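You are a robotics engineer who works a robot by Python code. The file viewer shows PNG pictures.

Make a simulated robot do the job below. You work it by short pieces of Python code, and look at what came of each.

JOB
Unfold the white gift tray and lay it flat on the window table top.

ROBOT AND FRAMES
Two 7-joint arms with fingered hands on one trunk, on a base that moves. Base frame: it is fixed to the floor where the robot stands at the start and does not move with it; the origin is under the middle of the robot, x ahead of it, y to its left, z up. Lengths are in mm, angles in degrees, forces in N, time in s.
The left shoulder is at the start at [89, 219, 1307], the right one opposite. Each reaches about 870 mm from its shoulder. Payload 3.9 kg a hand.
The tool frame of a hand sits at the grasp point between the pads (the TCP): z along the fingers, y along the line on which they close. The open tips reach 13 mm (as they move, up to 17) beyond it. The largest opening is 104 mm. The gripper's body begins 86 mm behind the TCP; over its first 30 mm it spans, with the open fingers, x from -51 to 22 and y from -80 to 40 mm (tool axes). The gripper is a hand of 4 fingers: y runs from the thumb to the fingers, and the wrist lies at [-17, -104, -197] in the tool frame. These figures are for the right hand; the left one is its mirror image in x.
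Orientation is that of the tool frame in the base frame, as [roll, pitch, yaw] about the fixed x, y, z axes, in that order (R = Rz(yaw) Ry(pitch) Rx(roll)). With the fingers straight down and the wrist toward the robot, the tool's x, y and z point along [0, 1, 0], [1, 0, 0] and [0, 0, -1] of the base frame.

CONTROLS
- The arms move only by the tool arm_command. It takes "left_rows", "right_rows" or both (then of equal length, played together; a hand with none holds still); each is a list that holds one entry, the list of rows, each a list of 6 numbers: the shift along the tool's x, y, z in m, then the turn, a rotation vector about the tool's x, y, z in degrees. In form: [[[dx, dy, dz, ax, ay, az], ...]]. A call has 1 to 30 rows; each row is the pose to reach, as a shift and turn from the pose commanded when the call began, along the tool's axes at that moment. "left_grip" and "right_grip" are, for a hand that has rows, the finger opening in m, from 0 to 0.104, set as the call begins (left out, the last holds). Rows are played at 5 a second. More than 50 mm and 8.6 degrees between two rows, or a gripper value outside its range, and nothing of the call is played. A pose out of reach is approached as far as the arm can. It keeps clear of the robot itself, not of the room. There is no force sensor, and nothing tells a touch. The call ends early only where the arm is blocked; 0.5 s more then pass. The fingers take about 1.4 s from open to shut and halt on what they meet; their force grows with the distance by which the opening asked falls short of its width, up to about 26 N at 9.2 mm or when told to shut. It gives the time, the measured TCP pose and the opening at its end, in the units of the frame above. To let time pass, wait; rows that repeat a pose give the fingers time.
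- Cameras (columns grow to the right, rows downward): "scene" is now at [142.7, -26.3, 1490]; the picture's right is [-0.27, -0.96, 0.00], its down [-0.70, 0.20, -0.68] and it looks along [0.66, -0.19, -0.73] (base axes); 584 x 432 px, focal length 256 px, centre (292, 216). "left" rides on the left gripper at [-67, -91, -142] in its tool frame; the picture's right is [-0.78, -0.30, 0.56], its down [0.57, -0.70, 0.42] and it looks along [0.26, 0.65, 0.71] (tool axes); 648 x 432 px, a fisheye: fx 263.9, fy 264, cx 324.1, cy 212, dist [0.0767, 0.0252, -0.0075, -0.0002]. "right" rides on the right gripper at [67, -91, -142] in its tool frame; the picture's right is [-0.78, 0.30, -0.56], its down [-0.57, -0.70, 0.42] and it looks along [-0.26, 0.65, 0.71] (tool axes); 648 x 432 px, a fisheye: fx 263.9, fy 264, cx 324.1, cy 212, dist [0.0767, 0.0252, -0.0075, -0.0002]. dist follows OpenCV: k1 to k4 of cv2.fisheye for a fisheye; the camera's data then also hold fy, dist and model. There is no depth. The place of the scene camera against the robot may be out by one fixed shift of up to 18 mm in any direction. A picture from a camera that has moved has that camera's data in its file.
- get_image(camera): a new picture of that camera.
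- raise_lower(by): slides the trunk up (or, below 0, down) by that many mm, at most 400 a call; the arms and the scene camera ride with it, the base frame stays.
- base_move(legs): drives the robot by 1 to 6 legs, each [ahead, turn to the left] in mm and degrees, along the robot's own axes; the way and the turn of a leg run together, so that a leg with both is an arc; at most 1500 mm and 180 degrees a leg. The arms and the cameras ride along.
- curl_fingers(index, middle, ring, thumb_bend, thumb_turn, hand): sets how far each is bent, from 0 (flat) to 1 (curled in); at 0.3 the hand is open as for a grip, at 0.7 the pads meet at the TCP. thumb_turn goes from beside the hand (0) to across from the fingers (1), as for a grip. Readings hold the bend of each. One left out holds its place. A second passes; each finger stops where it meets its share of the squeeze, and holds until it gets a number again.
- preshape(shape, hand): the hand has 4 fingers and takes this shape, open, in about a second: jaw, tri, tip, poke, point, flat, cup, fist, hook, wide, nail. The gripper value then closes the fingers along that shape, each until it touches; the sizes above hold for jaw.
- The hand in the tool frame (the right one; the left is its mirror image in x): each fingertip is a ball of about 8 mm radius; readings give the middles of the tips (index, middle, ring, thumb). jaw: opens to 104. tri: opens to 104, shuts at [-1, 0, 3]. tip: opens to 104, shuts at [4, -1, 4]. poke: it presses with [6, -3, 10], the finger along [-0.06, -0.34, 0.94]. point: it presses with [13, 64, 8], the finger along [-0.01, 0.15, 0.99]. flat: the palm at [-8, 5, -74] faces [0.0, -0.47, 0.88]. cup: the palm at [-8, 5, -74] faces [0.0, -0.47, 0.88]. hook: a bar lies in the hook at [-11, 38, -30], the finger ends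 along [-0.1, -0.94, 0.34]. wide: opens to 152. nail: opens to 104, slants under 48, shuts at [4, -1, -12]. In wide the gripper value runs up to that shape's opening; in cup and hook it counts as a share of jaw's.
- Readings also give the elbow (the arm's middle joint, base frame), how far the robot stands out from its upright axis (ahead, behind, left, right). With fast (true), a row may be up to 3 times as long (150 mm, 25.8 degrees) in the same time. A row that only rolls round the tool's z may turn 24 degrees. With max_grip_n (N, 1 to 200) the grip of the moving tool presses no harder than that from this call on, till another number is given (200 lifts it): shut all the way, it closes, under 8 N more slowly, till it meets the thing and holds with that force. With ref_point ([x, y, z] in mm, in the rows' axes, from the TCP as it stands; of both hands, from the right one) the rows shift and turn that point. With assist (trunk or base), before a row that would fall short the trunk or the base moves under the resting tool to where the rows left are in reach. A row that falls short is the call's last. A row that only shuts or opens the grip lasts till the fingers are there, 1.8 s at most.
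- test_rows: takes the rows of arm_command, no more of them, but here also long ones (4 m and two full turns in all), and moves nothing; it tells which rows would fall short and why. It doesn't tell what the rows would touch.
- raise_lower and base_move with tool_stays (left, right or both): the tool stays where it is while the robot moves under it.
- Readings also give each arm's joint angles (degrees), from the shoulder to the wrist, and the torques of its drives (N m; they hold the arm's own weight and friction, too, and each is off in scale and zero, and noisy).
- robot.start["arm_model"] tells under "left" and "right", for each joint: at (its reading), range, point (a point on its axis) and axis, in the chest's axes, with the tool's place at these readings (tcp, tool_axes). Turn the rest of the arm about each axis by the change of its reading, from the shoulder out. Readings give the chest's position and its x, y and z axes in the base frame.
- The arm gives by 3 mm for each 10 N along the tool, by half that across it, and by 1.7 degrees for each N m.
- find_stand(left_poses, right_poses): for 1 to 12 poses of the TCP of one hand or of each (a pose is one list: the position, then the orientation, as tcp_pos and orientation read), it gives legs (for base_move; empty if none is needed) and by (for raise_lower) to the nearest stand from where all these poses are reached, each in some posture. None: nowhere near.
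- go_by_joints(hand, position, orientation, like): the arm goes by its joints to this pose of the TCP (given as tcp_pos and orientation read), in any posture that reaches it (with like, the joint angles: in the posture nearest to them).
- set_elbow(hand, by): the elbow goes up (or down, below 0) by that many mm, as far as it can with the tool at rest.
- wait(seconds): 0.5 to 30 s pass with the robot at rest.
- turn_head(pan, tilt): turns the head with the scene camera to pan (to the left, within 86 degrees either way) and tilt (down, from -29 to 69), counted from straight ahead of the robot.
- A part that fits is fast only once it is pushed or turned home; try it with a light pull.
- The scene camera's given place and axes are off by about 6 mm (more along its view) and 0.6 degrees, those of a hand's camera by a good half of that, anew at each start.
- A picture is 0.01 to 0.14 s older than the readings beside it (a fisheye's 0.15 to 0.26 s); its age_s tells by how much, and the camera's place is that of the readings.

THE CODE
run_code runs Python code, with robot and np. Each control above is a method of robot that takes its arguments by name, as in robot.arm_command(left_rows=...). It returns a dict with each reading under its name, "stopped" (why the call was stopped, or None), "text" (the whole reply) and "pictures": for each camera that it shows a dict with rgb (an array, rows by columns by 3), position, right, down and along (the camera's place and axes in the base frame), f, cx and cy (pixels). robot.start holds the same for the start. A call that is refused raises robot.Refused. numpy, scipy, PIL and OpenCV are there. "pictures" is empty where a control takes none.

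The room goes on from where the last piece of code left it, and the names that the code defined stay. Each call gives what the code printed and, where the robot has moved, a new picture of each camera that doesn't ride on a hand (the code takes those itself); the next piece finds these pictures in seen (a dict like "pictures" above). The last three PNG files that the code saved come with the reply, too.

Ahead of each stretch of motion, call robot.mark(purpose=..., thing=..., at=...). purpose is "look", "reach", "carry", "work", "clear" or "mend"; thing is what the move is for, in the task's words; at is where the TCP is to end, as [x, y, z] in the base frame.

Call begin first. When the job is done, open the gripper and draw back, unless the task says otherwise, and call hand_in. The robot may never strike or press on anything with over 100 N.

Request:
begin()

```text
The code runs in /workdir/runs/start0.
time_s: 0.0
left_tcp_pos: [503.6, 43.9, 1131.0]
left_orientation: [-179.9, -0.1, 90.0]
left_width: 103.7
left_shape: jaw
left_bend: [0.3, 0.3, 0.3, 0.3, 0.98]
left_fingertips: [[-12.6, 59.2, 2.5], [10.5, 60.0, 3.9], [35.2, 60.3, -0.4], [-0.5, -59.9, 1.0]]
left_joint angles: [65.8, 53.4, -48.5, 116.6, -126.8, 92.7, -112.4]
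left_joint torques: [14.24, 4.15, 8.25, 0.73, -0.02, -0.29, -0.19]
left_elbow: [320.5, 392.5, 1273.8]
right_tcp_pos: [440.2, -363.1, 1101.2]
right_orientation: [180.0, 0.0, 90.0]
right_width: 103.5
right_shape: jaw
right_bend: [0.3, 0.3, 0.3, 0.3, 0.98]
right_fingertips: [[11.8, 59.3, 3.3], [-11.1, 59.7, 4.6], [-34.7, 59.2, -0.6], [0.1, -59.5, 0.7]]
right_joint angles: [7.9, 146.6, -42.3, 139.9, 27.6, -4.7, 102.6]
right_joint torques: [4.65, 6.97, 4.78, -5.09, 0.07, -0.07, -0.02]
right_elbow: [70.4, -398.6, 1529.9]
trunk travel left (down, up): [-748.0, 192.0]
robot x, y, heading: [-1.7, -0.2, 0.1]
stands out: [580.0, 235.0, 462.0, 475.0]
chest position: [0.2, 0.8, 1293.9]
chest axes: [[1.0, 0.0, -0.0002], [0.0, 1.0, 0.0001], [0.0002, -0.0001, 1.0]]
head pan, tilt: [-15.9, 46.9]
at 0 s; pictures: scene
```

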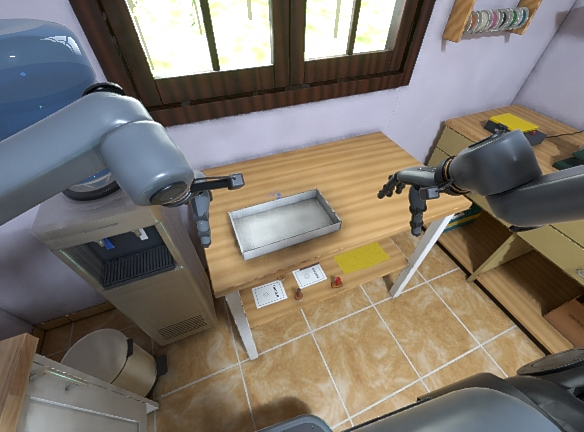

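```python
from PIL import Image
import cv2, json
print(robot.start.keys())
p=robot.start['pictures']['scene']
print({k:v for k,v in p.items() if k!='rgb'})
def save(pic,name,box=None,s=1):
    im=Image.fromarray(np.asarray(pic['rgb']).astype(np.uint8))
    if box: im=im.crop(box)
    if s!=1: im=im.resize((int(im.width*s),int(im.height*s)),Image.BICUBIC)
    im.save(name)
save(p,'s.png',(200,160,400,310),6)
L=robot.get_image(camera='left');R=robot.get_image(camera='right')
print(L['text'])
save(L['pictures']['left'],'l.png',s=2);save(R['pictures']['right'],'r.png',s=2)
print(robot.start['arm_model'])
```

```text
dict_keys(['stopped', 'text', 'time_s', 'left_tcp_pos', 'left_orientation', 'left_width', 'left_shape', 'left_bend', 'left_fingertips', 'left_joint angles', 'left_joint torques', 'left_elbow', 'right_tcp_pos', 'right_orientation', 'right_width', 'right_shape', 'right_bend', 'right_fingertips', 'right_joint angles', 'right_joint torques', 'right_elbow', 'trunk travel left (down, up)', 'robot x, y, heading', 'stands out', 'chest position', 'chest axes', 'head pan, tilt', 'pictures', 'arm_model'])
{'position': array([ 142.7,  -26.3, 1490. ]), 'right': array([-0.2732, -0.962 ,  0.    ]), 'down': array([-0.7021,  0.1994, -0.6836]), 'along': array([ 0.6576, -0.1867, -0.7299]), 'f': 255.6, 'cx': 292.0, 'cy': 216.0, 'age_s': 0.029}
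taken
{'left': {'at': [65.77, 53.41, -48.49, 116.56, -126.82, 92.67, -112.37], 'range': [[-66.0, 170.0], [-23.0, 147.0], [-147.0, 147.0], [2.0, 144.0], [-164.0, 164.0], [-115.0, 115.0], [-172.0, 172.0]], 'point': [[69.8, 153.6, 0.1], [88.5, 219.6, 11.6], [152.3, 277.0, -0.6], [321.4, 390.2, -22.6], [380.0, 297.7, 5.5], [398.3, 60.2, 32.7], [431.4, 60.2, -11.2]], 'axis': [[0.0, -0.9554, -0.2955], [0.4103, -0.2694, 0.8712], [-0.7356, -0.6624, 0.1416], [0.05, -0.2616, -0.9639], [-0.2752, 0.9241, -0.265], [0.7386, 0.3797, 0.557], [-0.602, -0.0006, 0.7985]], 'slides': [False, False, False, False, False, False, False], 'tcp': [502.8, 43.5, -163.9], 'tool_axes': [[0.0004, 1.0, 0.0011], [1.0, -0.0004, 0.0002], [0.0002, 0.0011, -1.0]]}, 'right': {'at': [7.93, 146.64, -42.28, 139.92, 27.56, -4.7, 102.62], 'range': [[-66.0, 170.0], [-23.0, 147.0], [-147.0, 147.0], [2.0, 144.0], [-164.0, 164.0], [-115.0, 115.0], [-172.0, 172.0]], 'point': [[69.8, -153.5, 0.1], [72.6, -222.9, 0.3], [65.0, -270.8, 72.2], [71.2, -398.2, 232.2], [151.7, -412.1, 154.0], [335.3, -379.9, 3.1], [368.4, -379.9, -40.8]], 'axis': [[0.0, -0.9553, 0.2956], [-0.9904, -0.0408, -0.1319], [-0.0878, -0.5516, 0.8295], [0.5874, 0.6438, 0.4903], [0.5851, 0.0807, -0.8069], [0.7794, 0.2187, 0.5871], [0.6015, 0.0007, -0.7989]], 'slides': [False, False, False, False, False, False, False], 'tcp': [439.6, -363.0, -193.5], 'tool_axes': [[-0.0006, 1.0, 0.0004], [1.0, 0.0006, -0.0004], [-0.0004, 0.0004, -1.0]]}}
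at 0 s; pictures: s.png, l.png, r.png
```

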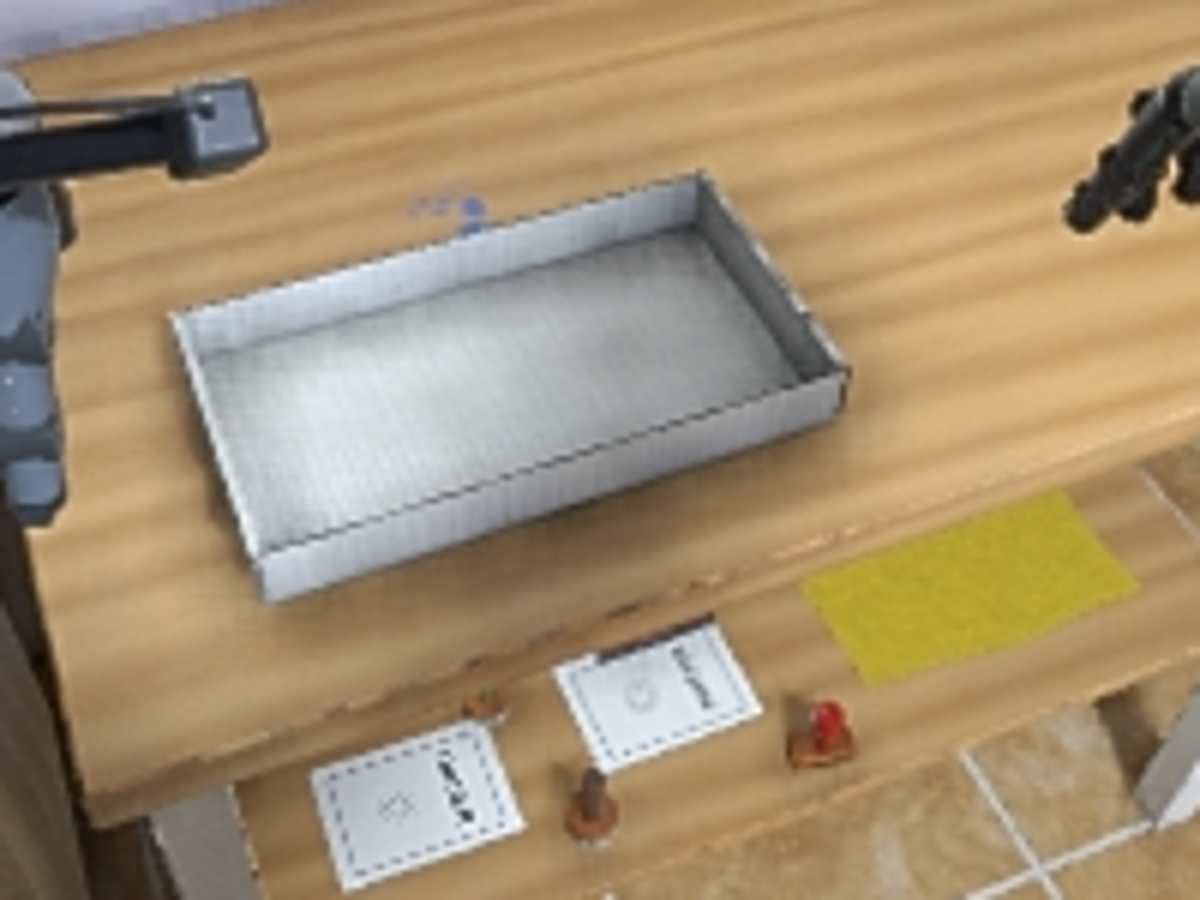

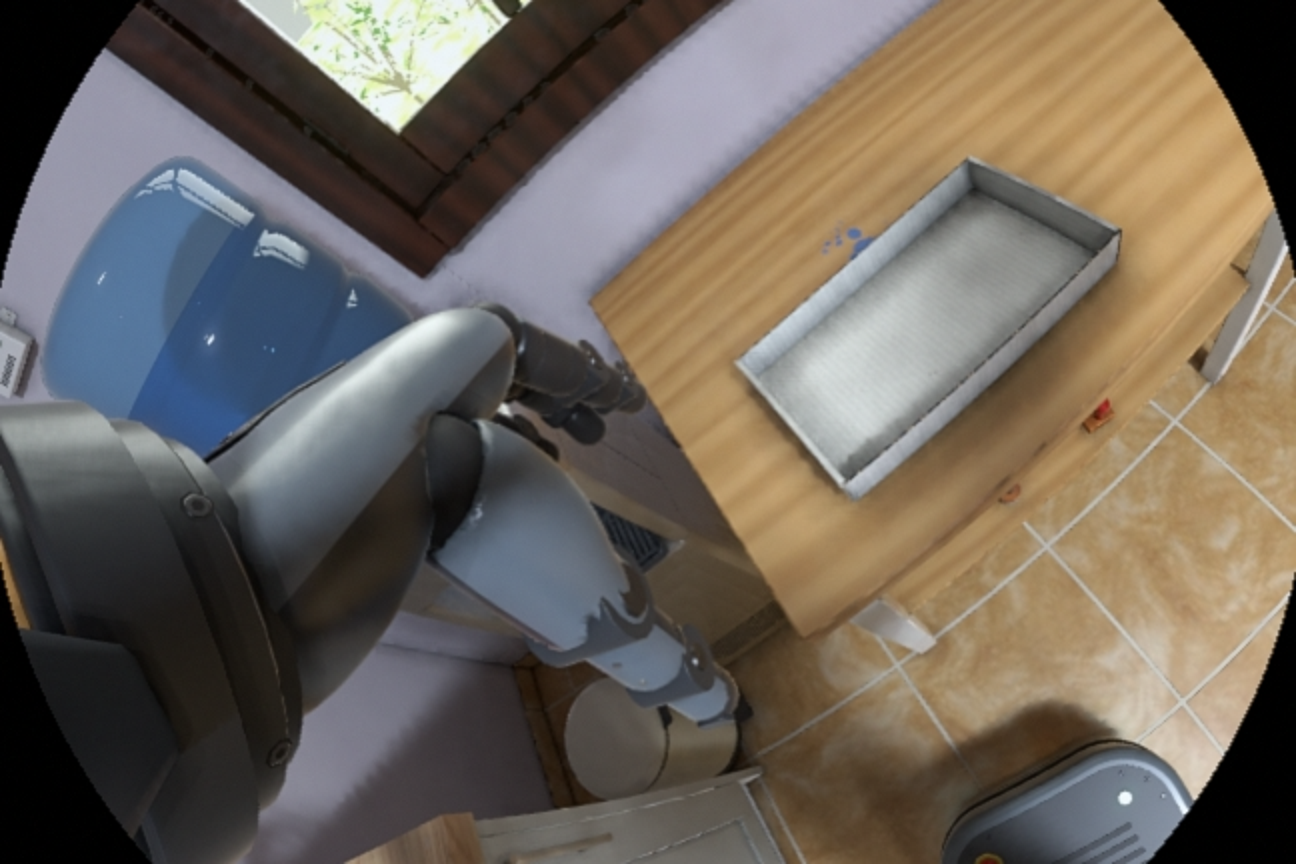

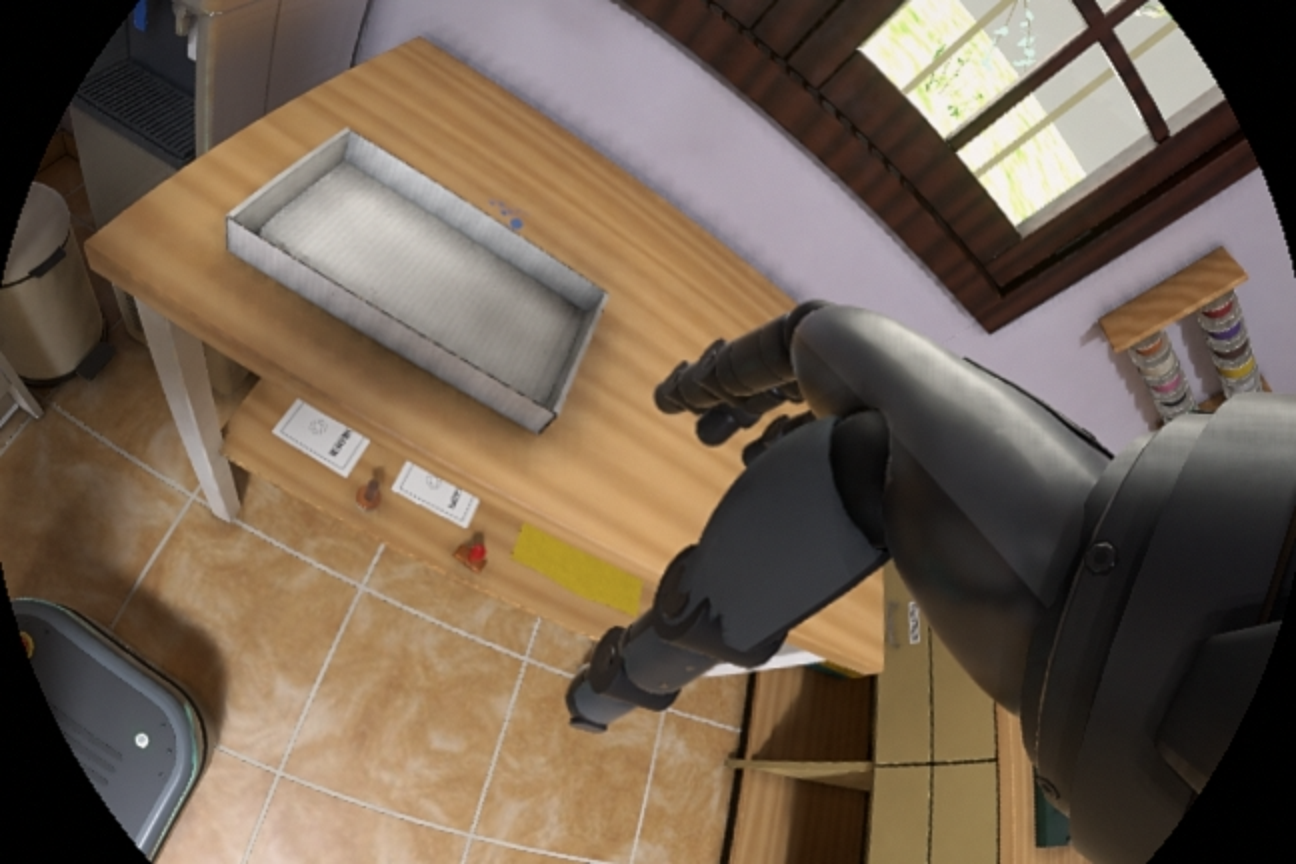

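```python
Lp=L['pictures']['left'];Rp=R['pictures']['right']
print({k:v for k,v in Lp.items() if k!='rgb'})
print({k:v for k,v in Rp.items() if k!='rgb'})
save(Lp,'l.png',(355,65,575,265),6);save(Rp,'r.png',(100,50,320,230),6)
```

```text
{'position': array([ 412. ,  -24. , 1271.3]), 'right': array([-0.2957, -0.776 , -0.5571]), 'down': array([-0.7018,  0.5721, -0.4244]), 'along': array([ 0.648 ,  0.2655, -0.7138]), 'f': 263.9, 'cx': 324.1, 'cy': 212.0, 'fy': 264.0, 'dist': array([ 0.0767,  0.0252, -0.0075, -0.0002]), 'model': 'fisheye', 'age_s': 0.226}
{'position': array([ 349.3, -296. , 1244.2]), 'right': array([ 0.2975, -0.7754,  0.5571]), 'down': array([-0.7011, -0.5734, -0.4236]), 'along': array([ 0.648 , -0.2646, -0.7142]), 'f': 263.9, 'cx': 324.1, 'cy': 212.0, 'fy': 264.0, 'dist': array([ 0.0767,  0.0252, -0.0075, -0.0002]), 'model': 'fisheye', 'age_s': 0.228}
at 0 s; pictures: l.png, r.png
```

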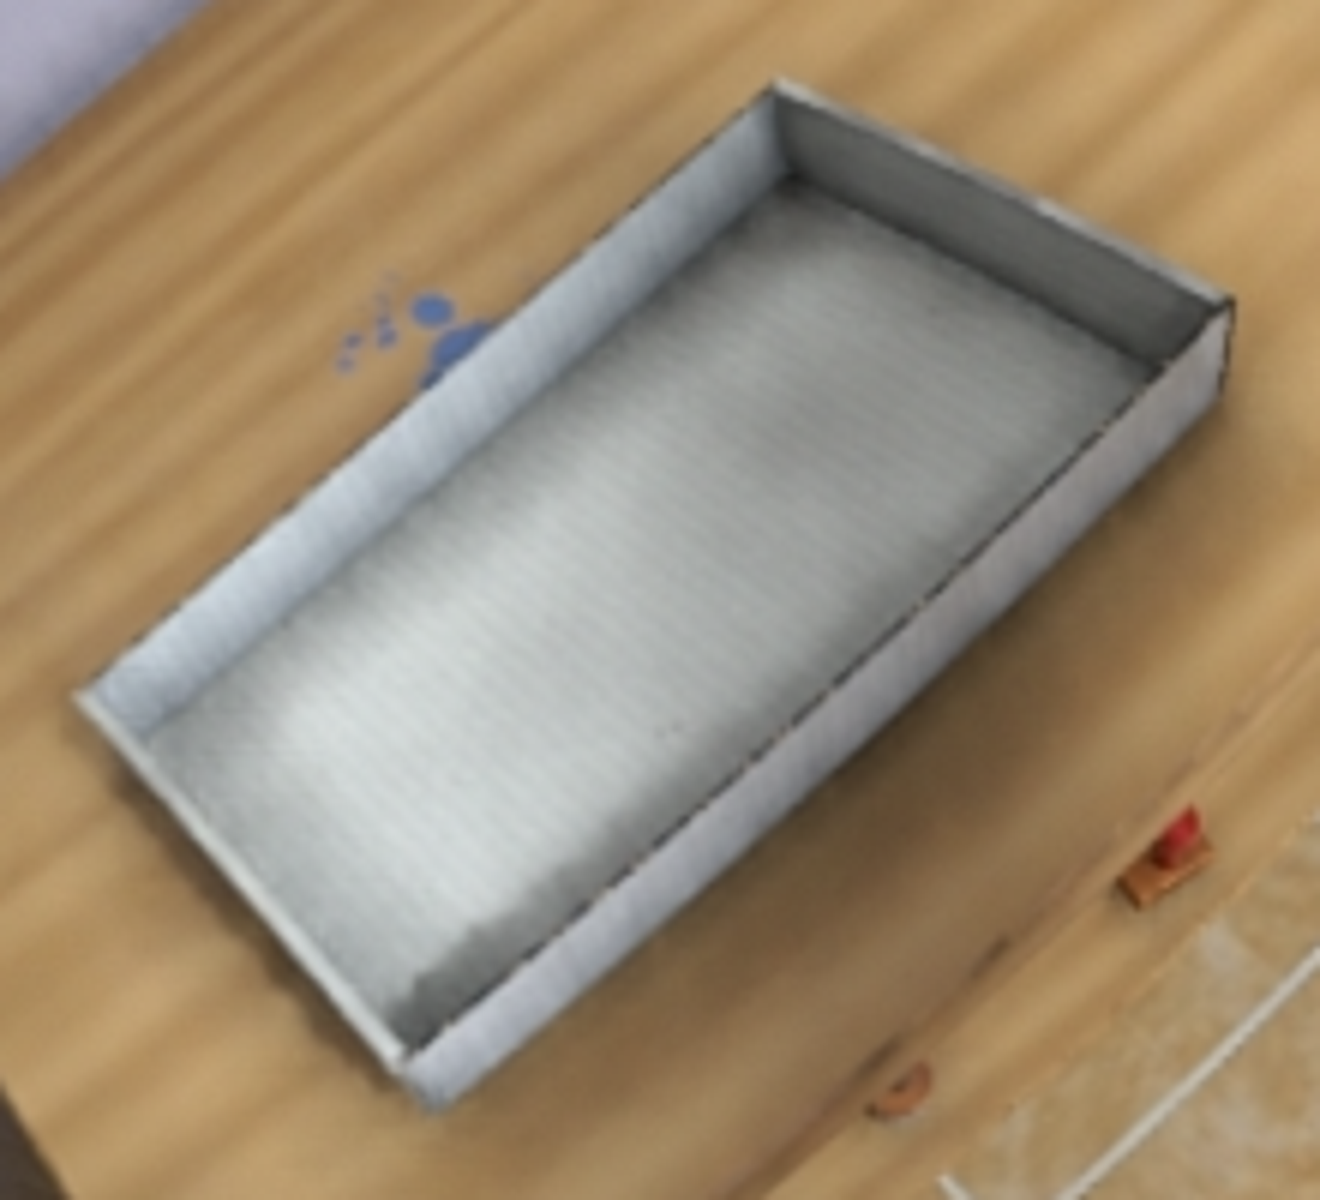

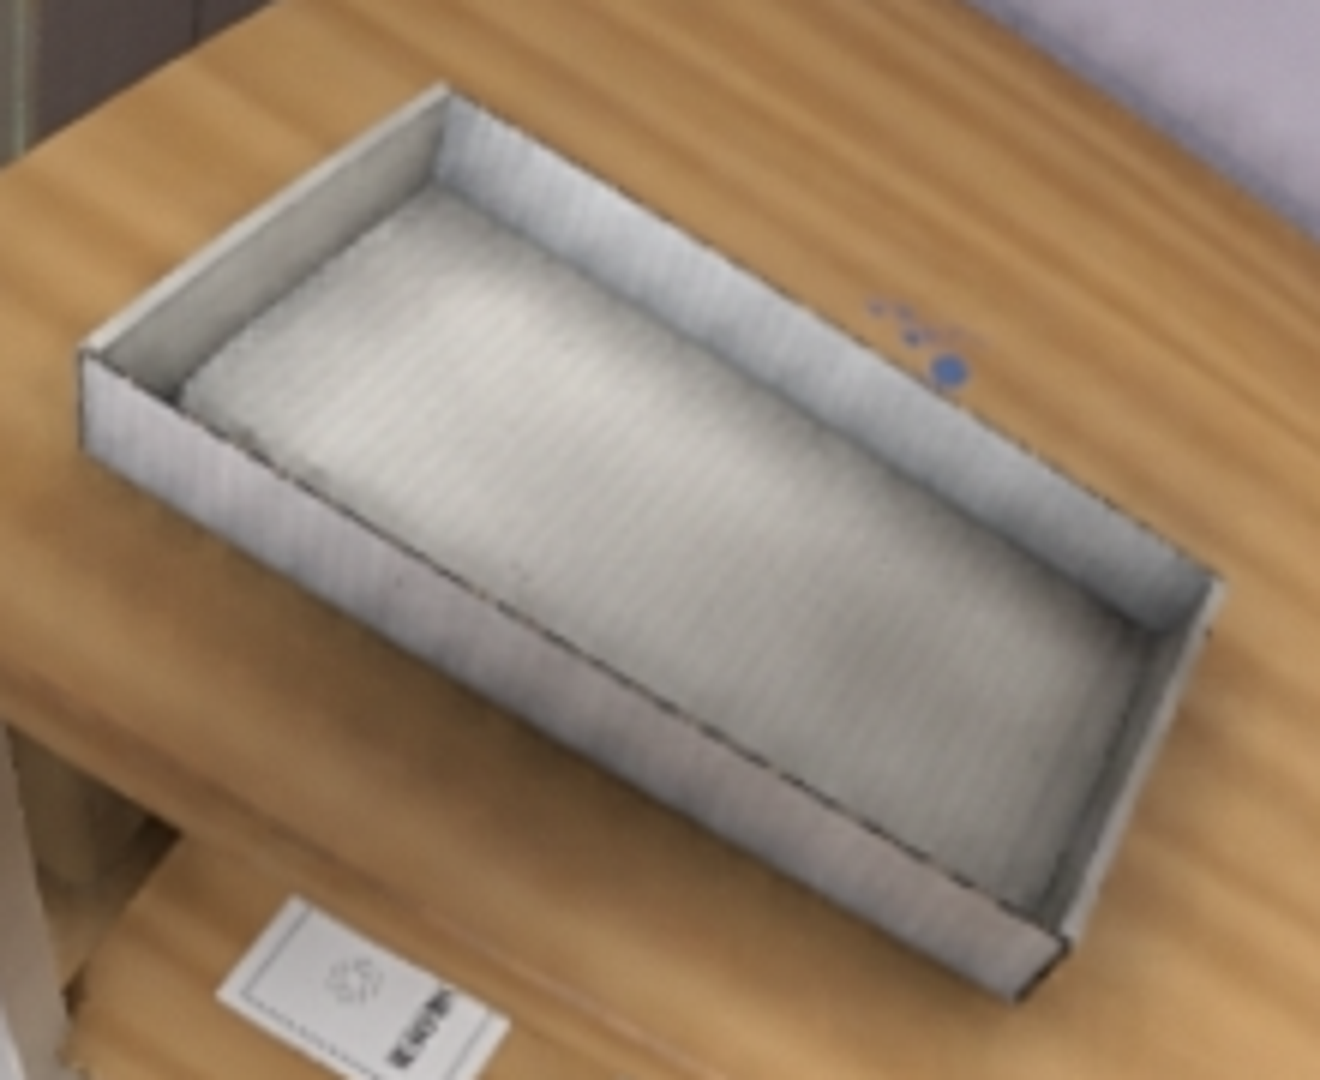

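```python
from scipy.spatial.transform import Rotation as Rot
np.set_printoptions(precision=1,suppress=True,linewidth=160)
def ray(pic,u,v):
    x=(u-pic['cx'])/pic['f']; y=(v-pic['cy'])/pic.get('fy',pic['f'])
    if pic.get('model')=='fisheye':
        td=np.hypot(x,y); k=pic['dist']; t=td
        for _ in range(20):
            f=t*(1+k[0]*t**2+k[1]*t**4+k[2]*t**6+k[3]*t**8)-td
            df=1+3*k[0]*t**2+5*k[1]*t**4+7*k[2]*t**6+9*k[3]*t**8
            t-=f/df
        s=np.sin(t)/max(td,1e-9); d=np.array([x*s,y*s,np.cos(t)])
    else: d=np.array([x,y,1.])
    D=d[0]*np.array(pic['right'])+d[1]*np.array(pic['down'])+d[2]*np.array(pic['along'])
    return np.array(pic['position'],float),D/np.linalg.norm(D)
def proj(pic,P):
    d=np.array(P,float)-pic['position']; x,y,z=d@pic['right'],d@pic['down'],d@pic['along']
    if pic.get('model')=='fisheye':
        r=np.hypot(x,y); t=np.arctan2(r,z); k=pic['dist']
        td=t*(1+k[0]*t**2+k[1]*t**4+k[2]*t**6+k[3]*t**8); x,y=x/r*td,y/r*td
    else: x,y=x/z,y/z
    return np.array([pic['cx']+pic['f']*x,pic['cy']+pic.get('fy',pic['f'])*y])
def tri(obs):
    A=np.zeros((3,3));b=np.zeros(3);rs=[ray(*o) for o in obs]
    for o,d in rs:
        M=np.eye(3)-np.outer(d,d);A+=M;b+=M@o
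    P=np.linalg.solve(A,b)
    return P,np.array([np.linalg.norm(np.cross(P-o,d)) for o,d in rs])
def onz(pic,u,v,z):
    o,d=ray(pic,u,v); return o+d*(z-o[2])/d[2]
def c(box,s,x,y): return (box[0]+x/s-0.5,box[1]+y/s-0.5)
S0=p;L0=Lp;R0=Rp
bs,bl,br=(200,160),(355,65),(100,50)
pts={'farL':((170,315),(75,695),(443,83)),'farR':((703,170),(778,78),(1226,580)),'nearR':((850,370),(1235,300),(1073,943)),'nearL':((255,560),(398,1068),(80,350)),
'nearLb':((268,602),(437,1112),(84,455)),'nearRb':((842,412),(1222,397),(1020,1001)),'farRin':((695,226),(792,177),(1160,632)),'dot':((474,208),(432,311),(949,371))}
for k,(a,b_,d) in pts.items():
    print(k,*tri([(S0,*c(bs,6,*a)),(L0,*c(bl,6,*b_)),(R0,*c(br,6,*d))]),'| LR',*tri([(L0,*c(bl,6,*b_)),(R0,*c(br,6,*d))]))
print(tri([(L0,295,150.5),(R0,209.5,18)]),tri([(L0,402,318),(R0,42,121),(S0,213,292)]))
for uv in [(213,292),(381,131),(472,203),(198,170)]: print(onz(S0,*uv,800))
```

```text
farL [792.   16.7 854.1] [3.1 2.8 0.8] | LR [787.4  13.7 857.4] [0.3 0.3]
farR [ 828.  -327.1  856.4] [8.7 5.1 3.8] | LR [ 824.8 -330.6  859. ] [0. 0.]
nearR [ 643.8 -347.9  856.5] [8.5 4.4 4.7] | LR [ 642.4 -352.3  856.7] [1.2 1.2]
nearL [604.9  -5.7 857. ] [3.9 2.4 1.7] | LR [602.9  -7.6 857.5] [0.2 0.2]
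nearLb [605.2  -7.1 814.9] [5.8 2.3 3.7] | LR [603.3  -8.4 812.9] [0.9 0.9]
nearRb [ 644.6 -348.8  814.7] [8.2 4.6 4.7] | LR [ 643.4 -353.1  811.9] [1.8 1.8]
farRin [ 820.8 -320.4  818. ] [7.5 4.3 4.1] | LR [ 818.2 -323.3  821.3] [1.5 1.5]
dot [ 883.9 -186.5  809.8] [5.2 4.  1.3] | LR [ 878.8 -188.9  814.2] [0.3 0.3]
(array([1114.3,  155.9,  814.5]), array([0.3, 0.3])) (array([521.4,  92. , 816.2]), array([3.1, 4.2, 6.7]))
[537.   99.3 800. ]
[1235.5 -833.6  800. ]
[ 639.9 -894.2  800. ]
[1148.3  122.9  800. ]
at 0 s; pictures: none, as the robot has not moved
```

```python
AM=robot.start['arm_model']
def fk(side,q,full=False):
    m=AM[side]; T=np.eye(4); P=[]
    for i in range(7):
        a=np.array(m['axis'][i]);a=a/np.linalg.norm(a);pt=np.array(m['point'][i])
        P.append(T[:3,:3]@pt+T[:3,3])
        Ri=Rot.from_rotvec(a*np.radians(q[i]-m['at'][i])).as_matrix()
        Ti=np.eye(4);Ti[:3,:3]=Ri;Ti[:3,3]=pt-Ri@pt;T=T@Ti
    pos=T[:3,:3]@np.array(m['tcp'])+T[:3,3]; Rm=T[:3,:3]@np.array(m['tool_axes']).T
    return (pos,Rm,np.array(P)) if full else (pos,Rm)
from scipy.optimize import least_squares
def ik(side,pos,Rm,q0,chest,head):
    Rc=Rot.from_euler('z',head,degrees=True).as_matrix()
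    pc=Rc.T@(np.array(pos)-chest);Rr=Rc.T@Rm; rg=np.array(AM[side]['range'])
    def f(q):
        a,b=fk(side,q); return np.r_[a-pc,300*Rot.from_matrix(b@Rr.T).as_rotvec(),0.01*(q-q0)]
    r=least_squares(f,np.clip(q0,rg[:,0]+4,rg[:,1]-4),bounds=(rg[:,0]+3,rg[:,1]-3))
    return r.x,np.linalg.norm(r.fun[:6])
def Rz(a): return Rot.from_euler('z',a,degrees=True).as_matrix()
def Rx(a): return Rot.from_euler('x',a,degrees=True).as_matrix()
def Ry(a): return Rot.from_euler('y',a,degrees=True).as_matrix()
def Rd(yaw,tilt=0,side=0):
    # yaw: direction of tool y in the base frame; tilt>0: fingers point forward along that direction
    return Rz(yaw+90)@Rx(180)@Rx(-tilt)@Ry(side)
print(Rd(0),Rd(0,20))
C=np.array([714.4,-169.2,812.]);TH=6.5
def W(u,v,z): return C+Rz(TH)@np.array([u,v,z])
def eul(Rm): return list(Rot.from_matrix(Rm).as_euler('xyz',degrees=True))
rp=[(W(0,-225,20),Rd(TH+90)),(W(0,-300,20),Rd(TH+90)),(W(130,-100,15),Rd(TH)),(W(-130,-100,15),Rd(TH)),(W(120,-220,15),Rd(TH+45))]
lp=[(W(0,225,20),Rd(TH-90)),(W(0,300,20),Rd(TH-90)),(W(130,100,15),Rd(TH)),(W(0,-80,15),Rd(TH-45)),(W(120,220,15),Rd(TH-45))]
print(robot.find_stand(left_poses=[list(a)+eul(b) for a,b in lp],right_poses=[list(a)+eul(b) for a,b in rp])['text'])
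for ch,hd in [((0,0,1294),0),((150,-20,1230),-15),(W(-560,0,1240-812),TH),(W(-520,0,1294-812),TH)]:
    print(ch,hd)
    for side,ps in (('right',rp),('left',lp)):
        for a,b in ps:
            q,e=ik(side,a,b,np.array(AM[side]['at']),np.array(ch,float),hd);print('  ',side,q,round(e,1))
print('base',tri([(L0,562.5,399),(R0,70.5,370)]),onz(L0,562.5,399,250),onz(R0,70.5,370,250),onz(L0,565,371,200),onz(R0,100,360,200))
print('legs',onz(S0,252,358,0),onz(S0,393,297,0),'desk',onz(S0,470,280,0),onz(S0,560,350,0))
```

```text
[[ 0.  1.  0.]
 [ 1. -0. -0.]
 [ 0.  0. -1.]] [[ 0.   0.9  0.3]
 [ 1.  -0.  -0. ]
 [ 0.   0.3 -0.9]]
legs: [[0.0, -36.9], [375.0, 0.0], [0.0, 36.9]]
by: 0.0
(0, 0, 1294) 0
   right [  64.1   37.7 -144.    14.5   22.7   69.5   44.3] 117.5
   right [  62.9   42.2 -144.    14.5   23.    69.5   40.3] 146.7
   right [ 65.8  20.5 -94.3  20.9  89.8 -19.8  17.4] 73.8
   right [ 38.   63.8 -75.6  91.7  24.5 -30.5  67.5] 0.0
   right [  65.5   33.5 -144.    17.9   40.6   39.2   72.9] 143.3
   left [  75.5    4.3 -144.     8.3 -161.   -56.3  -92.5] 28.4
   left [  73.    10.2 -143.1    7.1 -161.   -61.7  -97.6] 19.8
   left [  69.6   -2.1  -36.4    7.4 -161.    32.2 -137. ] 103.6
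   left [  73.8  -11.1  -96.    12.   -92.2   21.4 -169. ] 105.2
   left [  73.2   22.6 -105.5   36.   -90.2   14.  -169. ] 116.2
(150, -20, 1230) -15
   right [  71.5   26.  -144.    13.2   14.4   82.    48.6] 27.1
   right [  70.7   31.3 -144.    13.1   14.2   82.4   44. ] 57.0
   right [ 64.4  23.  -77.7  52.6  55.3 -36.6  34.9] 0.0
   right [ 37.4  66.4 -75.9 119.9  17.5 -45.8  67. ] 0.0
   right [ 67.   18.8 -43.6  20.7  91.1 -56.9 -68.9] 44.6
   left [ 103.2   56.4 -141.9   95.2 -161.   -21.3 -109.5] 0.0
   left [  99.8   66.2 -144.    94.7 -161.   -26.9 -118.9] 14.8
   left [  54.2   38.9  -59.    71.1 -147.7   65.7 -109.6] 0.0
   left [  58.8   23.2  -64.4   67.  -138.2   50.4 -142.5] 0.0
   left [  72.5   67.  -104.7   80.5  -90.2   14.9 -169. ] 14.2
[ 158.  -232.6 1240. ] 6.5
   right [ 59.3  60.3 -91.5  65.4 -36.9  53.5  77.2] 0.0
   right [ 56.2  63.2 -89.7  58.2 -34.2  60.8  68.9] 0.0
   right [ 56.5  36.4 -78.3  75.5  31.7 -50.3  72.9] 0.0
   right [ 29.7  56.3 -78.4 126.7   1.  -73.3  91.3] 0.0
   right [ 47.2  46.9 -55.8  70.7  82.4 -42.5 -23.7] 0.0
   left [  96.2   41.6 -144.    67.  -161.   -48.3 -119. ] 3.2
   left [  89.7   46.  -144.    56.9 -161.   -58.2 -124.1] 15.6
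   left [  55.4   34.4  -59.    61.4 -139.2   50.3 -134.6] 0.0
   left [  54.4   27.9  -65.8   73.7 -125.3   43.4 -167.7] 0.0
   left [  85.7   52.5 -124.9   74.1  -90.2    2.  -169. ] 90.2
[ 197.7 -228.1 1294. ] 6.5
   right [ 53.1  60.6 -92.1  68.9 -36.6  47.   73.2] 0.0
   right [ 49.5  63.8 -89.5  62.1 -33.6  54.6  64.8] 0.0
   right [ 49.5  36.  -79.4  77.2  22.2 -48.8  78.9] 0.0
   right [ 19.8  52.8 -79.6 121.5 -10.5 -70.3  92.8] 0.0
   right [  63.9   51.4 -109.3   60.9  -11.5   18.7   97. ] 0.0
   left [  90.6   42.4 -142.1   70.7 -161.   -41.9 -124.1] 0.0
   left [  86.4   46.7 -144.    63.  -161.   -50.8 -128.9] 3.5
   left [  50.5   35.2  -62.9   66.  -145.4   47.7 -126.6] 0.0
   left [  52.5   27.9  -73.1   75.8 -132.    38.1 -158.5] 0.0
   left [  85.5   38.1 -134.7   58.5 -161.   -20.2  -86. ] 0.0
base (array([ 141. , -119.2,  223.4]), array([2.8, 2.8])) [ 150.7 -117.3  250. ] [ 143.7 -123.3  250. ] [ 211.3 -174.   200. ] [ 211.  -177.8  200. ]
legs [559.3  73.9  -0. ] [ 657.7 -819.1   -0. ] desk [  624.8 -1360.3     0. ] [  146.9 -1519.8     0. ]
at 0 s; pictures: scene
```

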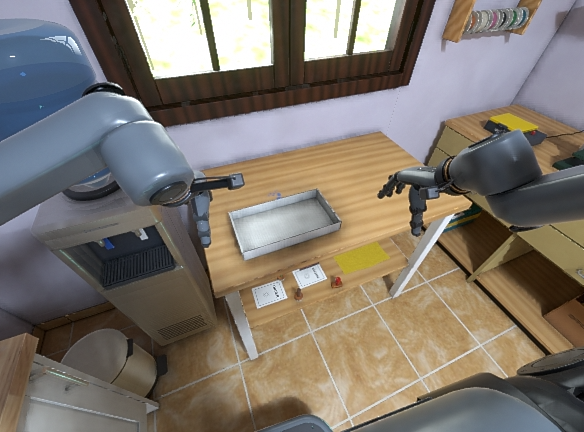

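```python
save(S0,'s.png',(0,0,300,400),3);save(L0,'l.png',(0,60,420,400),3);save(R0,'r.png',(0,0,220,220),5)
for uv in [(217,322),(160,345)]: print(onz(S0,*uv,0))
```

```text
[799.3 235.8   0. ]
[758.6 543.1   0. ]
at 0 s; pictures: s.png, l.png, r.png
```

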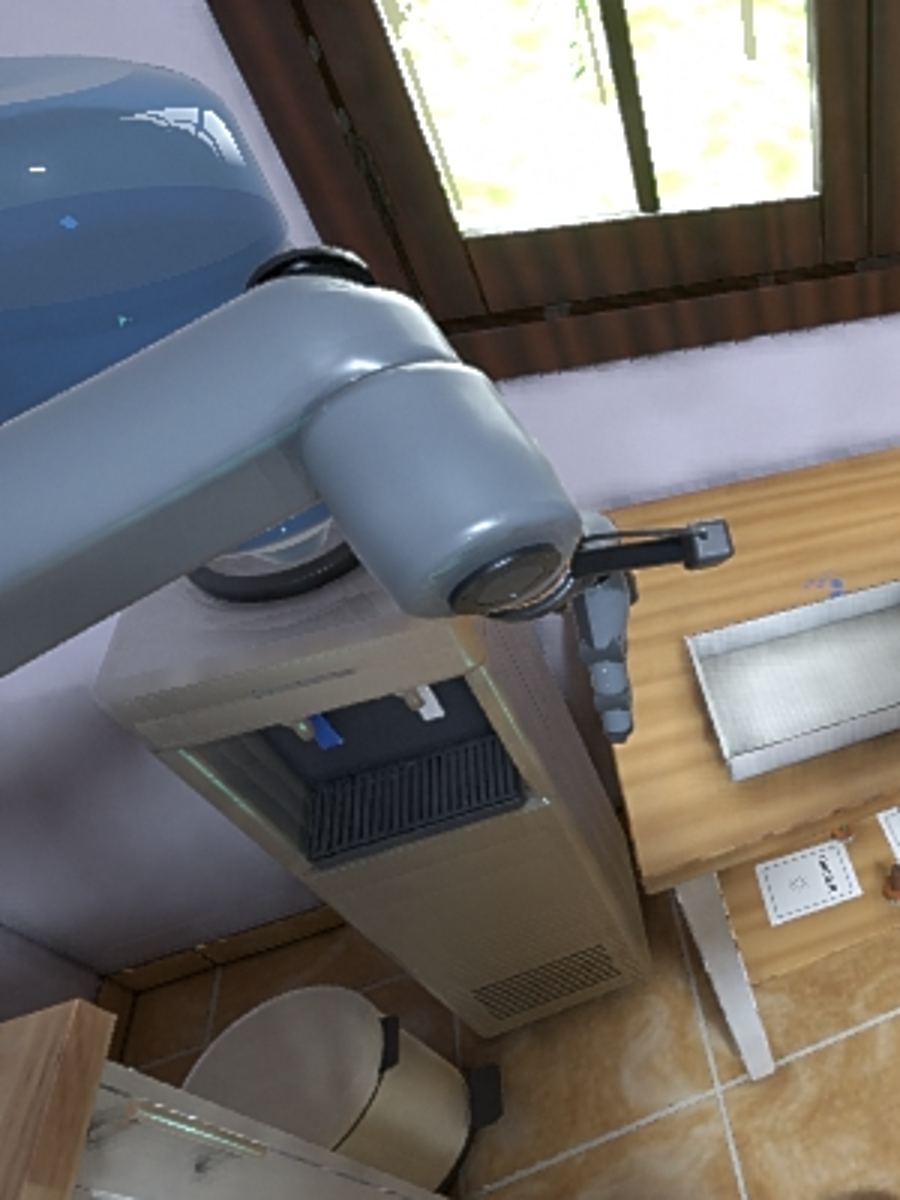

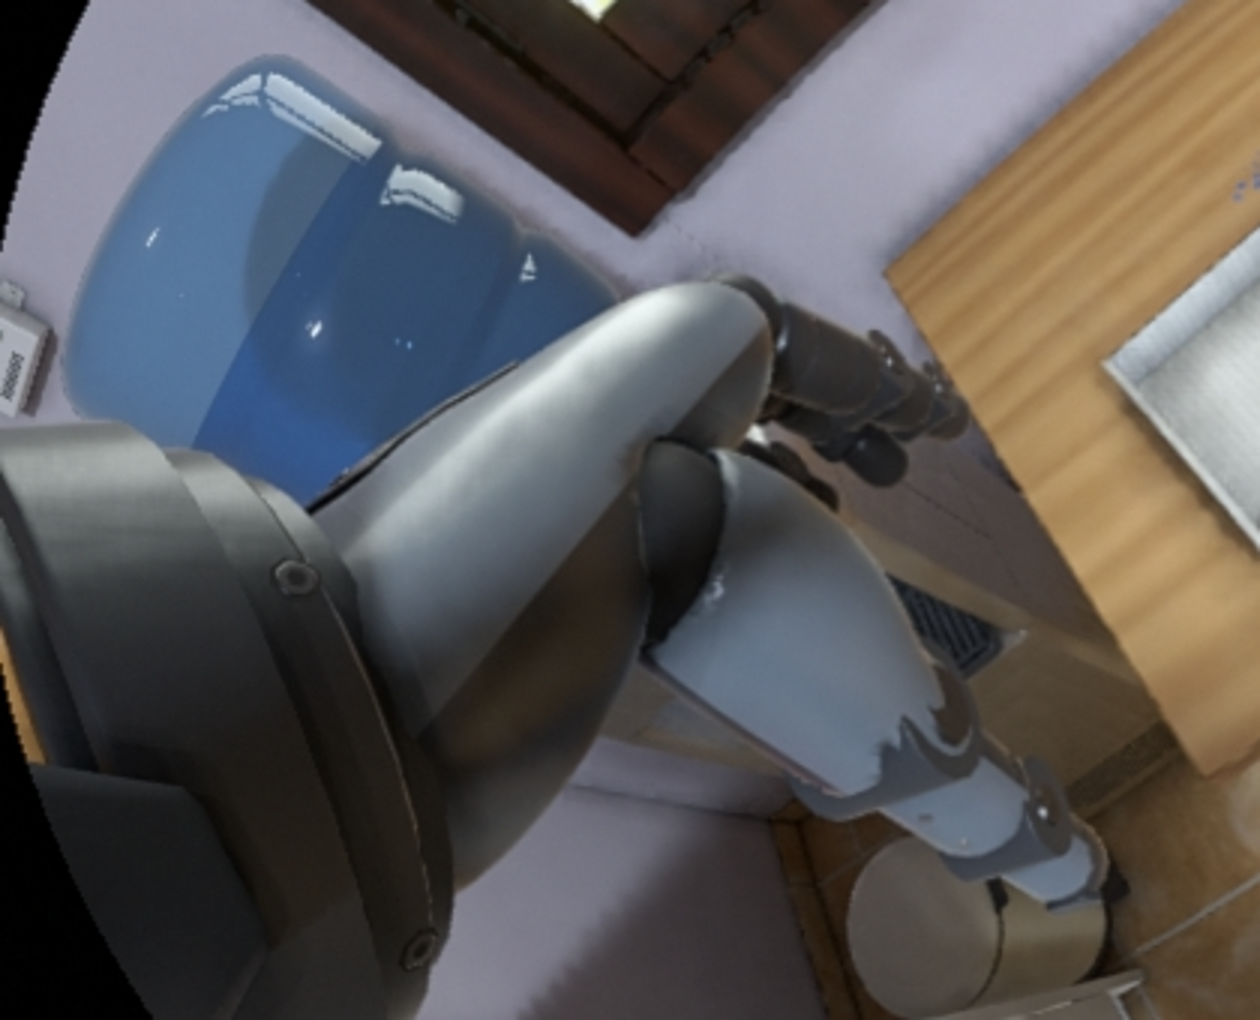

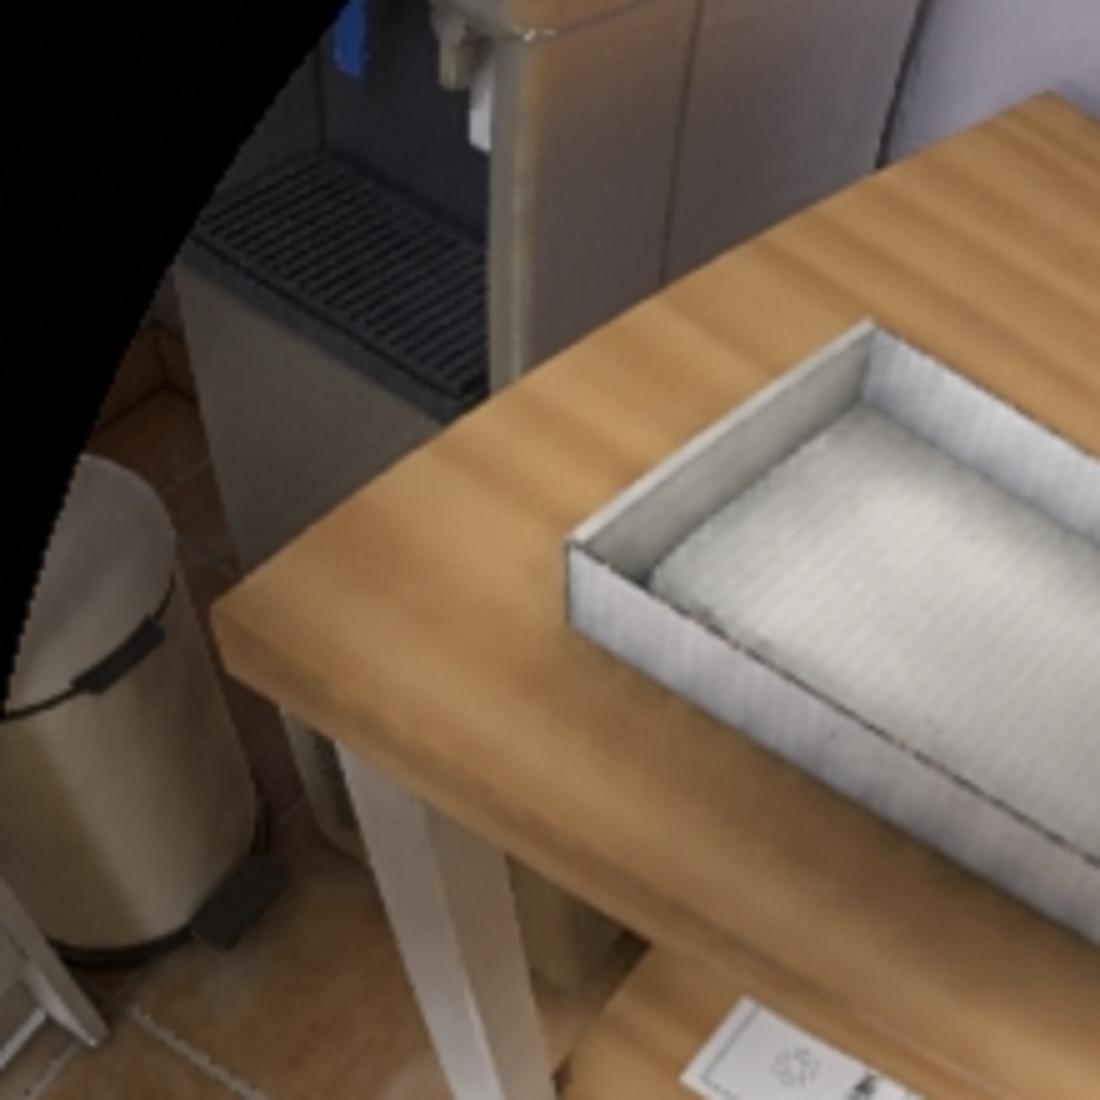

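```python
rp=[(W(0,-225,20),Rd(TH+90)),(W(0,-300,20),Rd(TH+90)),(W(0,-180,20),Rd(TH+90,30)),(W(0,-180,20),Rd(TH+90,-20)),(W(130,-100,15),Rd(TH)),(W(-130,-100,15),Rd(TH)),(W(120,-220,15),Rd(TH+45)),(W(0,50,15),Rd(TH+45))]
lp=[(C+Rz(TH)@(np.array([1,-1,1])*(Rz(-TH)@(a-C))), Rz(TH)@np.diag([1,-1,1])@Rz(-TH)@b@np.diag([-1,1,1])) for a,b in rp]
qn=np.array([45,60,-70,100,0,0,80.])
for ch,hd in [(W(-470,0,1294-812),TH),(W(-470,0,1220-812),TH),(W(-430,0,1294-812),TH)]:
    print(ch,hd)
    for side,ps in (('right',rp),('left',lp)):
        for a,b in ps:
            q,e=ik(side,a,b,qn,np.array(ch,float),hd);print('  ',side,q,round(e,1),fk(side,q,True)[2][3])
```

```text
[ 247.4 -222.4 1294. ] 6.5
   right [  55.5   68.3 -100.4   82.6  -32.5   38.7   70.8] 0.0 [ 252.1 -453.3  -45.2]
   right [ 50.1  72.5 -95.9  76.4 -30.2  46.9  62.6] 0.0 [ 228.7 -468.3  -45.6]
   right [ 36.8  58.5 -83.5  68.3 -10.2  59.2  45.9] 0.0 [ 226.7 -438.2 -125.4]
   right [  88.2   50.6 -136.6   88.6  -35.1   22.2   97.5] 0.0 [ 342.3 -361.3   32.7]
   right [ 45.8  41.8 -80.5  89.3  16.4 -53.5  84.8] 0.0 [ 285.3 -366.2 -146.1]
   right [ 15.1  54.5 -83.1 125.9 -17.8 -73.1  95.7] 0.0 [ 143.2 -438.3 -182. ]
   right [  65.1   59.6 -112.8   77.9   -4.5    9.3   88.8] 0.0 [ 293.8 -418.5  -40.2]
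   right [ 54.4  37.8 -96.8 101.1  15.5 -38.9  66.5] 0.0 [ 313.1 -340.2 -128.8]
   left [  55.5   68.2 -100.4   82.6  -32.5   38.7   70.8] 0.0 [252.2 453.4 -45.3]
   left [ 50.1  72.5 -95.9  76.4 -30.2  46.9  62.6] 0.0 [228.7 468.4 -45.7]
   left [ 36.8  58.4 -83.5  68.2 -10.2  59.2  45.9] 0.0 [ 226.8  438.3 -125.5]
   left [  88.2   50.5 -136.6   88.6  -35.    22.2   97.5] 0.0 [342.4 361.4  32.7]
   left [ 45.8  41.8 -80.5  89.3  16.4 -53.5  84.8] 0.0 [ 285.3  366.3 -146.2]
   left [ 15.1  54.5 -83.1 125.9 -17.8 -73.1  95.7] 0.0 [ 143.2  438.3 -182.2]
   left [  65.1   59.6 -112.8   77.9   -4.5    9.3   88.8] 0.0 [293.9 418.7 -40.3]
   left [ 54.4  37.7 -96.8 101.1  15.5 -39.   66.5] 0.0 [ 313.2  340.3 -128.9]
[ 247.4 -222.4 1220. ] 6.5
   right [ 59.9  77.  -96.5  91.9 -38.9  42.9  80.4] 0.0 [ 233.9 -470.7   -5.2]
   right [ 53.7  81.6 -91.6  85.9 -35.8  50.8  71.2] 0.0 [ 208.1 -484.1   -5.1]
   right [ 39.1  69.  -80.3  82.4 -12.2  56.4  53. ] 0.0 [ 213.9 -466.8  -80.2]
   right [  91.5   61.6 -126.4   95.5  -52.9   33.2  112. ] 0.0 [ 314.2 -397.1   63.7]
   right [ 51.9  48.9 -79.5 101.2  24.  -60.1  83.5] 0.0 [ 295.  -388.3 -105.1]
   right [ 21.5  60.1 -83.6 139.6 -11.  -81.7  94.6] 0.0 [ 165.4 -453.3 -151.8]
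   right [  79.5   66.6 -122.2   87.8   -8.1   10.3   98.1] 0.0 [ 290.9 -427.9   25.3]
   right [ 61.9  43.8 -95.  112.9  23.8 -44.7  65.1] 0.0 [ 326.5 -356.6  -83.7]
   left [ 60.   77.  -96.5  91.8 -38.9  42.9  80.5] 0.0 [234.  470.8  -5.3]
   left [ 53.7  81.6 -91.6  85.9 -35.8  50.8  71.2] 0.0 [208.2 484.3  -5.2]
   left [ 39.1  69.  -80.3  82.4 -12.2  56.4  53. ] 0.0 [214.  466.9 -80.3]
   left [  91.5   61.5 -126.4   95.5  -52.9   33.1  112. ] 0.0 [314.3 397.1  63.7]
   left [ 51.9  48.8 -79.5 101.2  24.  -60.1  83.5] 0.0 [ 295.   388.4 -105.2]
   left [ 21.5  60.  -83.6 139.5 -11.  -81.8  94.5] 0.0 [ 165.5  453.3 -152.1]
   left [  79.5   66.6 -122.2   87.8   -8.1   10.3   98.1] 0.0 [291.  428.   25.3]
   left [ 61.9  43.7 -94.9 112.9  23.8 -44.8  65.1] 0.0 [326.5 356.6 -83.8]
[ 287.2 -217.9 1294. ] 6.5
   right [  52.8   73.5 -100.2   91.1  -35.3   34.6   71.4] 0.0 [ 230.4 -469.   -36.5]
   right [ 46.3  78.2 -94.5  85.2 -32.2  43.   62.4] 0.0 [ 203.2 -483.4  -34.4]
   right [ 32.1  63.9 -81.8  77.8 -11.2  55.1  44. ] 0.0 [ 201.1 -458.2 -116.3]
   right [  92.8   50.7 -144.    97.9  -30.3   14.3   94.7] 0.0 [ 342.1 -358.4   52.1]
   right [ 41.9  45.2 -80.4  97.4  11.8 -57.2  87.7] 0.0 [ 267.1 -384.5 -150.4]
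   right [  9.1  55.1 -84.4 128.3 -24.6 -74.7  96.3] 0.0 [ 115.1 -441.9 -186.1]
   right [  63.1   65.4 -111.9   88.6   -2.     3.4   82.9] 0.0 [ 273.1 -439.6  -32.5]
   right [ 50.   39.3 -96.3 106.9   9.9 -43.6  68.1] 0.0 [ 297.4 -352.1 -142.5]
   left [  52.9   73.4 -100.2   91.1  -35.3   34.6   71.4] 0.0 [230.5 469.2 -36.6]
   left [ 46.4  78.2 -94.5  85.2 -32.2  43.   62.4] 0.0 [203.3 483.5 -34.5]
   left [ 32.1  63.9 -81.8  77.8 -11.2  55.1  44. ] 0.0 [ 201.2  458.2 -116.5]
   left [  92.8   50.6 -144.    97.9  -30.3   14.3   94.7] 0.0 [342.2 358.5  52.1]
   left [ 42.   45.2 -80.4  97.4  11.8 -57.2  87.7] 0.0 [ 267.1  384.6 -150.6]
   left [  9.2  55.  -84.4 128.3 -24.6 -74.8  96.3] 0.0 [ 115.1  442.  -186.3]
   left [  63.1   65.4 -112.    88.6   -2.     3.4   82.9] 0.0 [273.2 439.8 -32.5]
   left [ 50.   39.2 -96.3 106.9   9.9 -43.7  68.1] 0.0 [ 297.4  352.2 -142.6]
at 0 s; pictures: none, as the robot has not moved
```

```python
tgt=W(-460,-10,0); d=tgt[:2]-np.array([-1.7,-0.2]); a=np.degrees(np.arctan2(d[1],d[0])); print(tgt,a,np.hypot(*d))
robot.mark(purpose='reach',thing='white gift tray',at=[755,-130,1131])
r=robot.base_move(legs=[[0,float(a-0.1)],[float(np.hypot(*d)),0],[0,float(TH-a)]])
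print(r['text'])
r=robot.turn_head(pan=0,tilt=60);print(r['text'][:60])
def grab(cam): return robot.get_image(camera=cam)['pictures'][cam]
L1=grab('left');R1=grab('right');S1=grab('scene')
save(L1,'l.png',s=2);save(R1,'r.png',s=2);save(S1,'s.png',(170,110,420,300),5)
```

```text
[ 258.5 -231.2  812. ] -41.600321640276285 347.94188249534
time_s: 6.5
left_tcp_pos: [754.0, -132.4, 1130.6]
left_orientation: [-179.9, -0.2, 96.2]
left_width: 103.7
left_shape: jaw
left_bend: [0.3, 0.3, 0.3, 0.3, 0.98]
left_fingertips: [[-12.6, 59.2, 2.5], [10.5, 60.0, 3.9], [35.2, 60.3, -0.4], [-0.5, -59.9, 1.0]]
left_joint angles: [65.7, 53.5, -48.6, 116.6, -126.8, 92.6, -112.3]
left_joint torques: [14.48, 3.73, 8.13, 0.53, -0.04, -0.21, -0.19]
left_elbow: [536.0, 191.9, 1271.1]
right_tcp_pos: [735.4, -544.9, 1100.6]
right_orientation: [-180.0, -0.1, 96.3]
right_width: 103.5
right_shape: jaw
right_bend: [0.3, 0.3, 0.3, 0.3, 0.98]
right_fingertips: [[11.8, 59.3, 3.3], [-11.1, 59.7, 4.6], [-34.7, 59.7, 0.0], [0.1, -59.5, 0.7]]
right_joint angles: [7.9, 146.7, -42.2, 140.0, 27.7, -4.8, 102.6]
right_joint torques: [4.83, 6.32, 4.82, -5.14, 0.03, -0.05, -0.02]
right_elbow: [372.2, -620.1, 1528.0]
trunk travel left (down, up): [-748.0, 192.0]
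robot x, y, heading: [261.5, -230.7, 6.5]
stands out: [580.0, 241.0, 462.0, 476.0]
chest position: [258.6, -231.8, 1295.6]
chest axes: [[0.9941, 0.1086, 0.0], [-0.1086, 0.9941, 0.0006], [0.0, -0.0006, 1.0]]
head pan, tilt: [-15.9, 46.9]
time_s: 7.7
left_tcp_pos: [754.2, -132.5, 1130.6]
left_orien
at 8 s; pictures: scene, l.png, r.png, s.png
```

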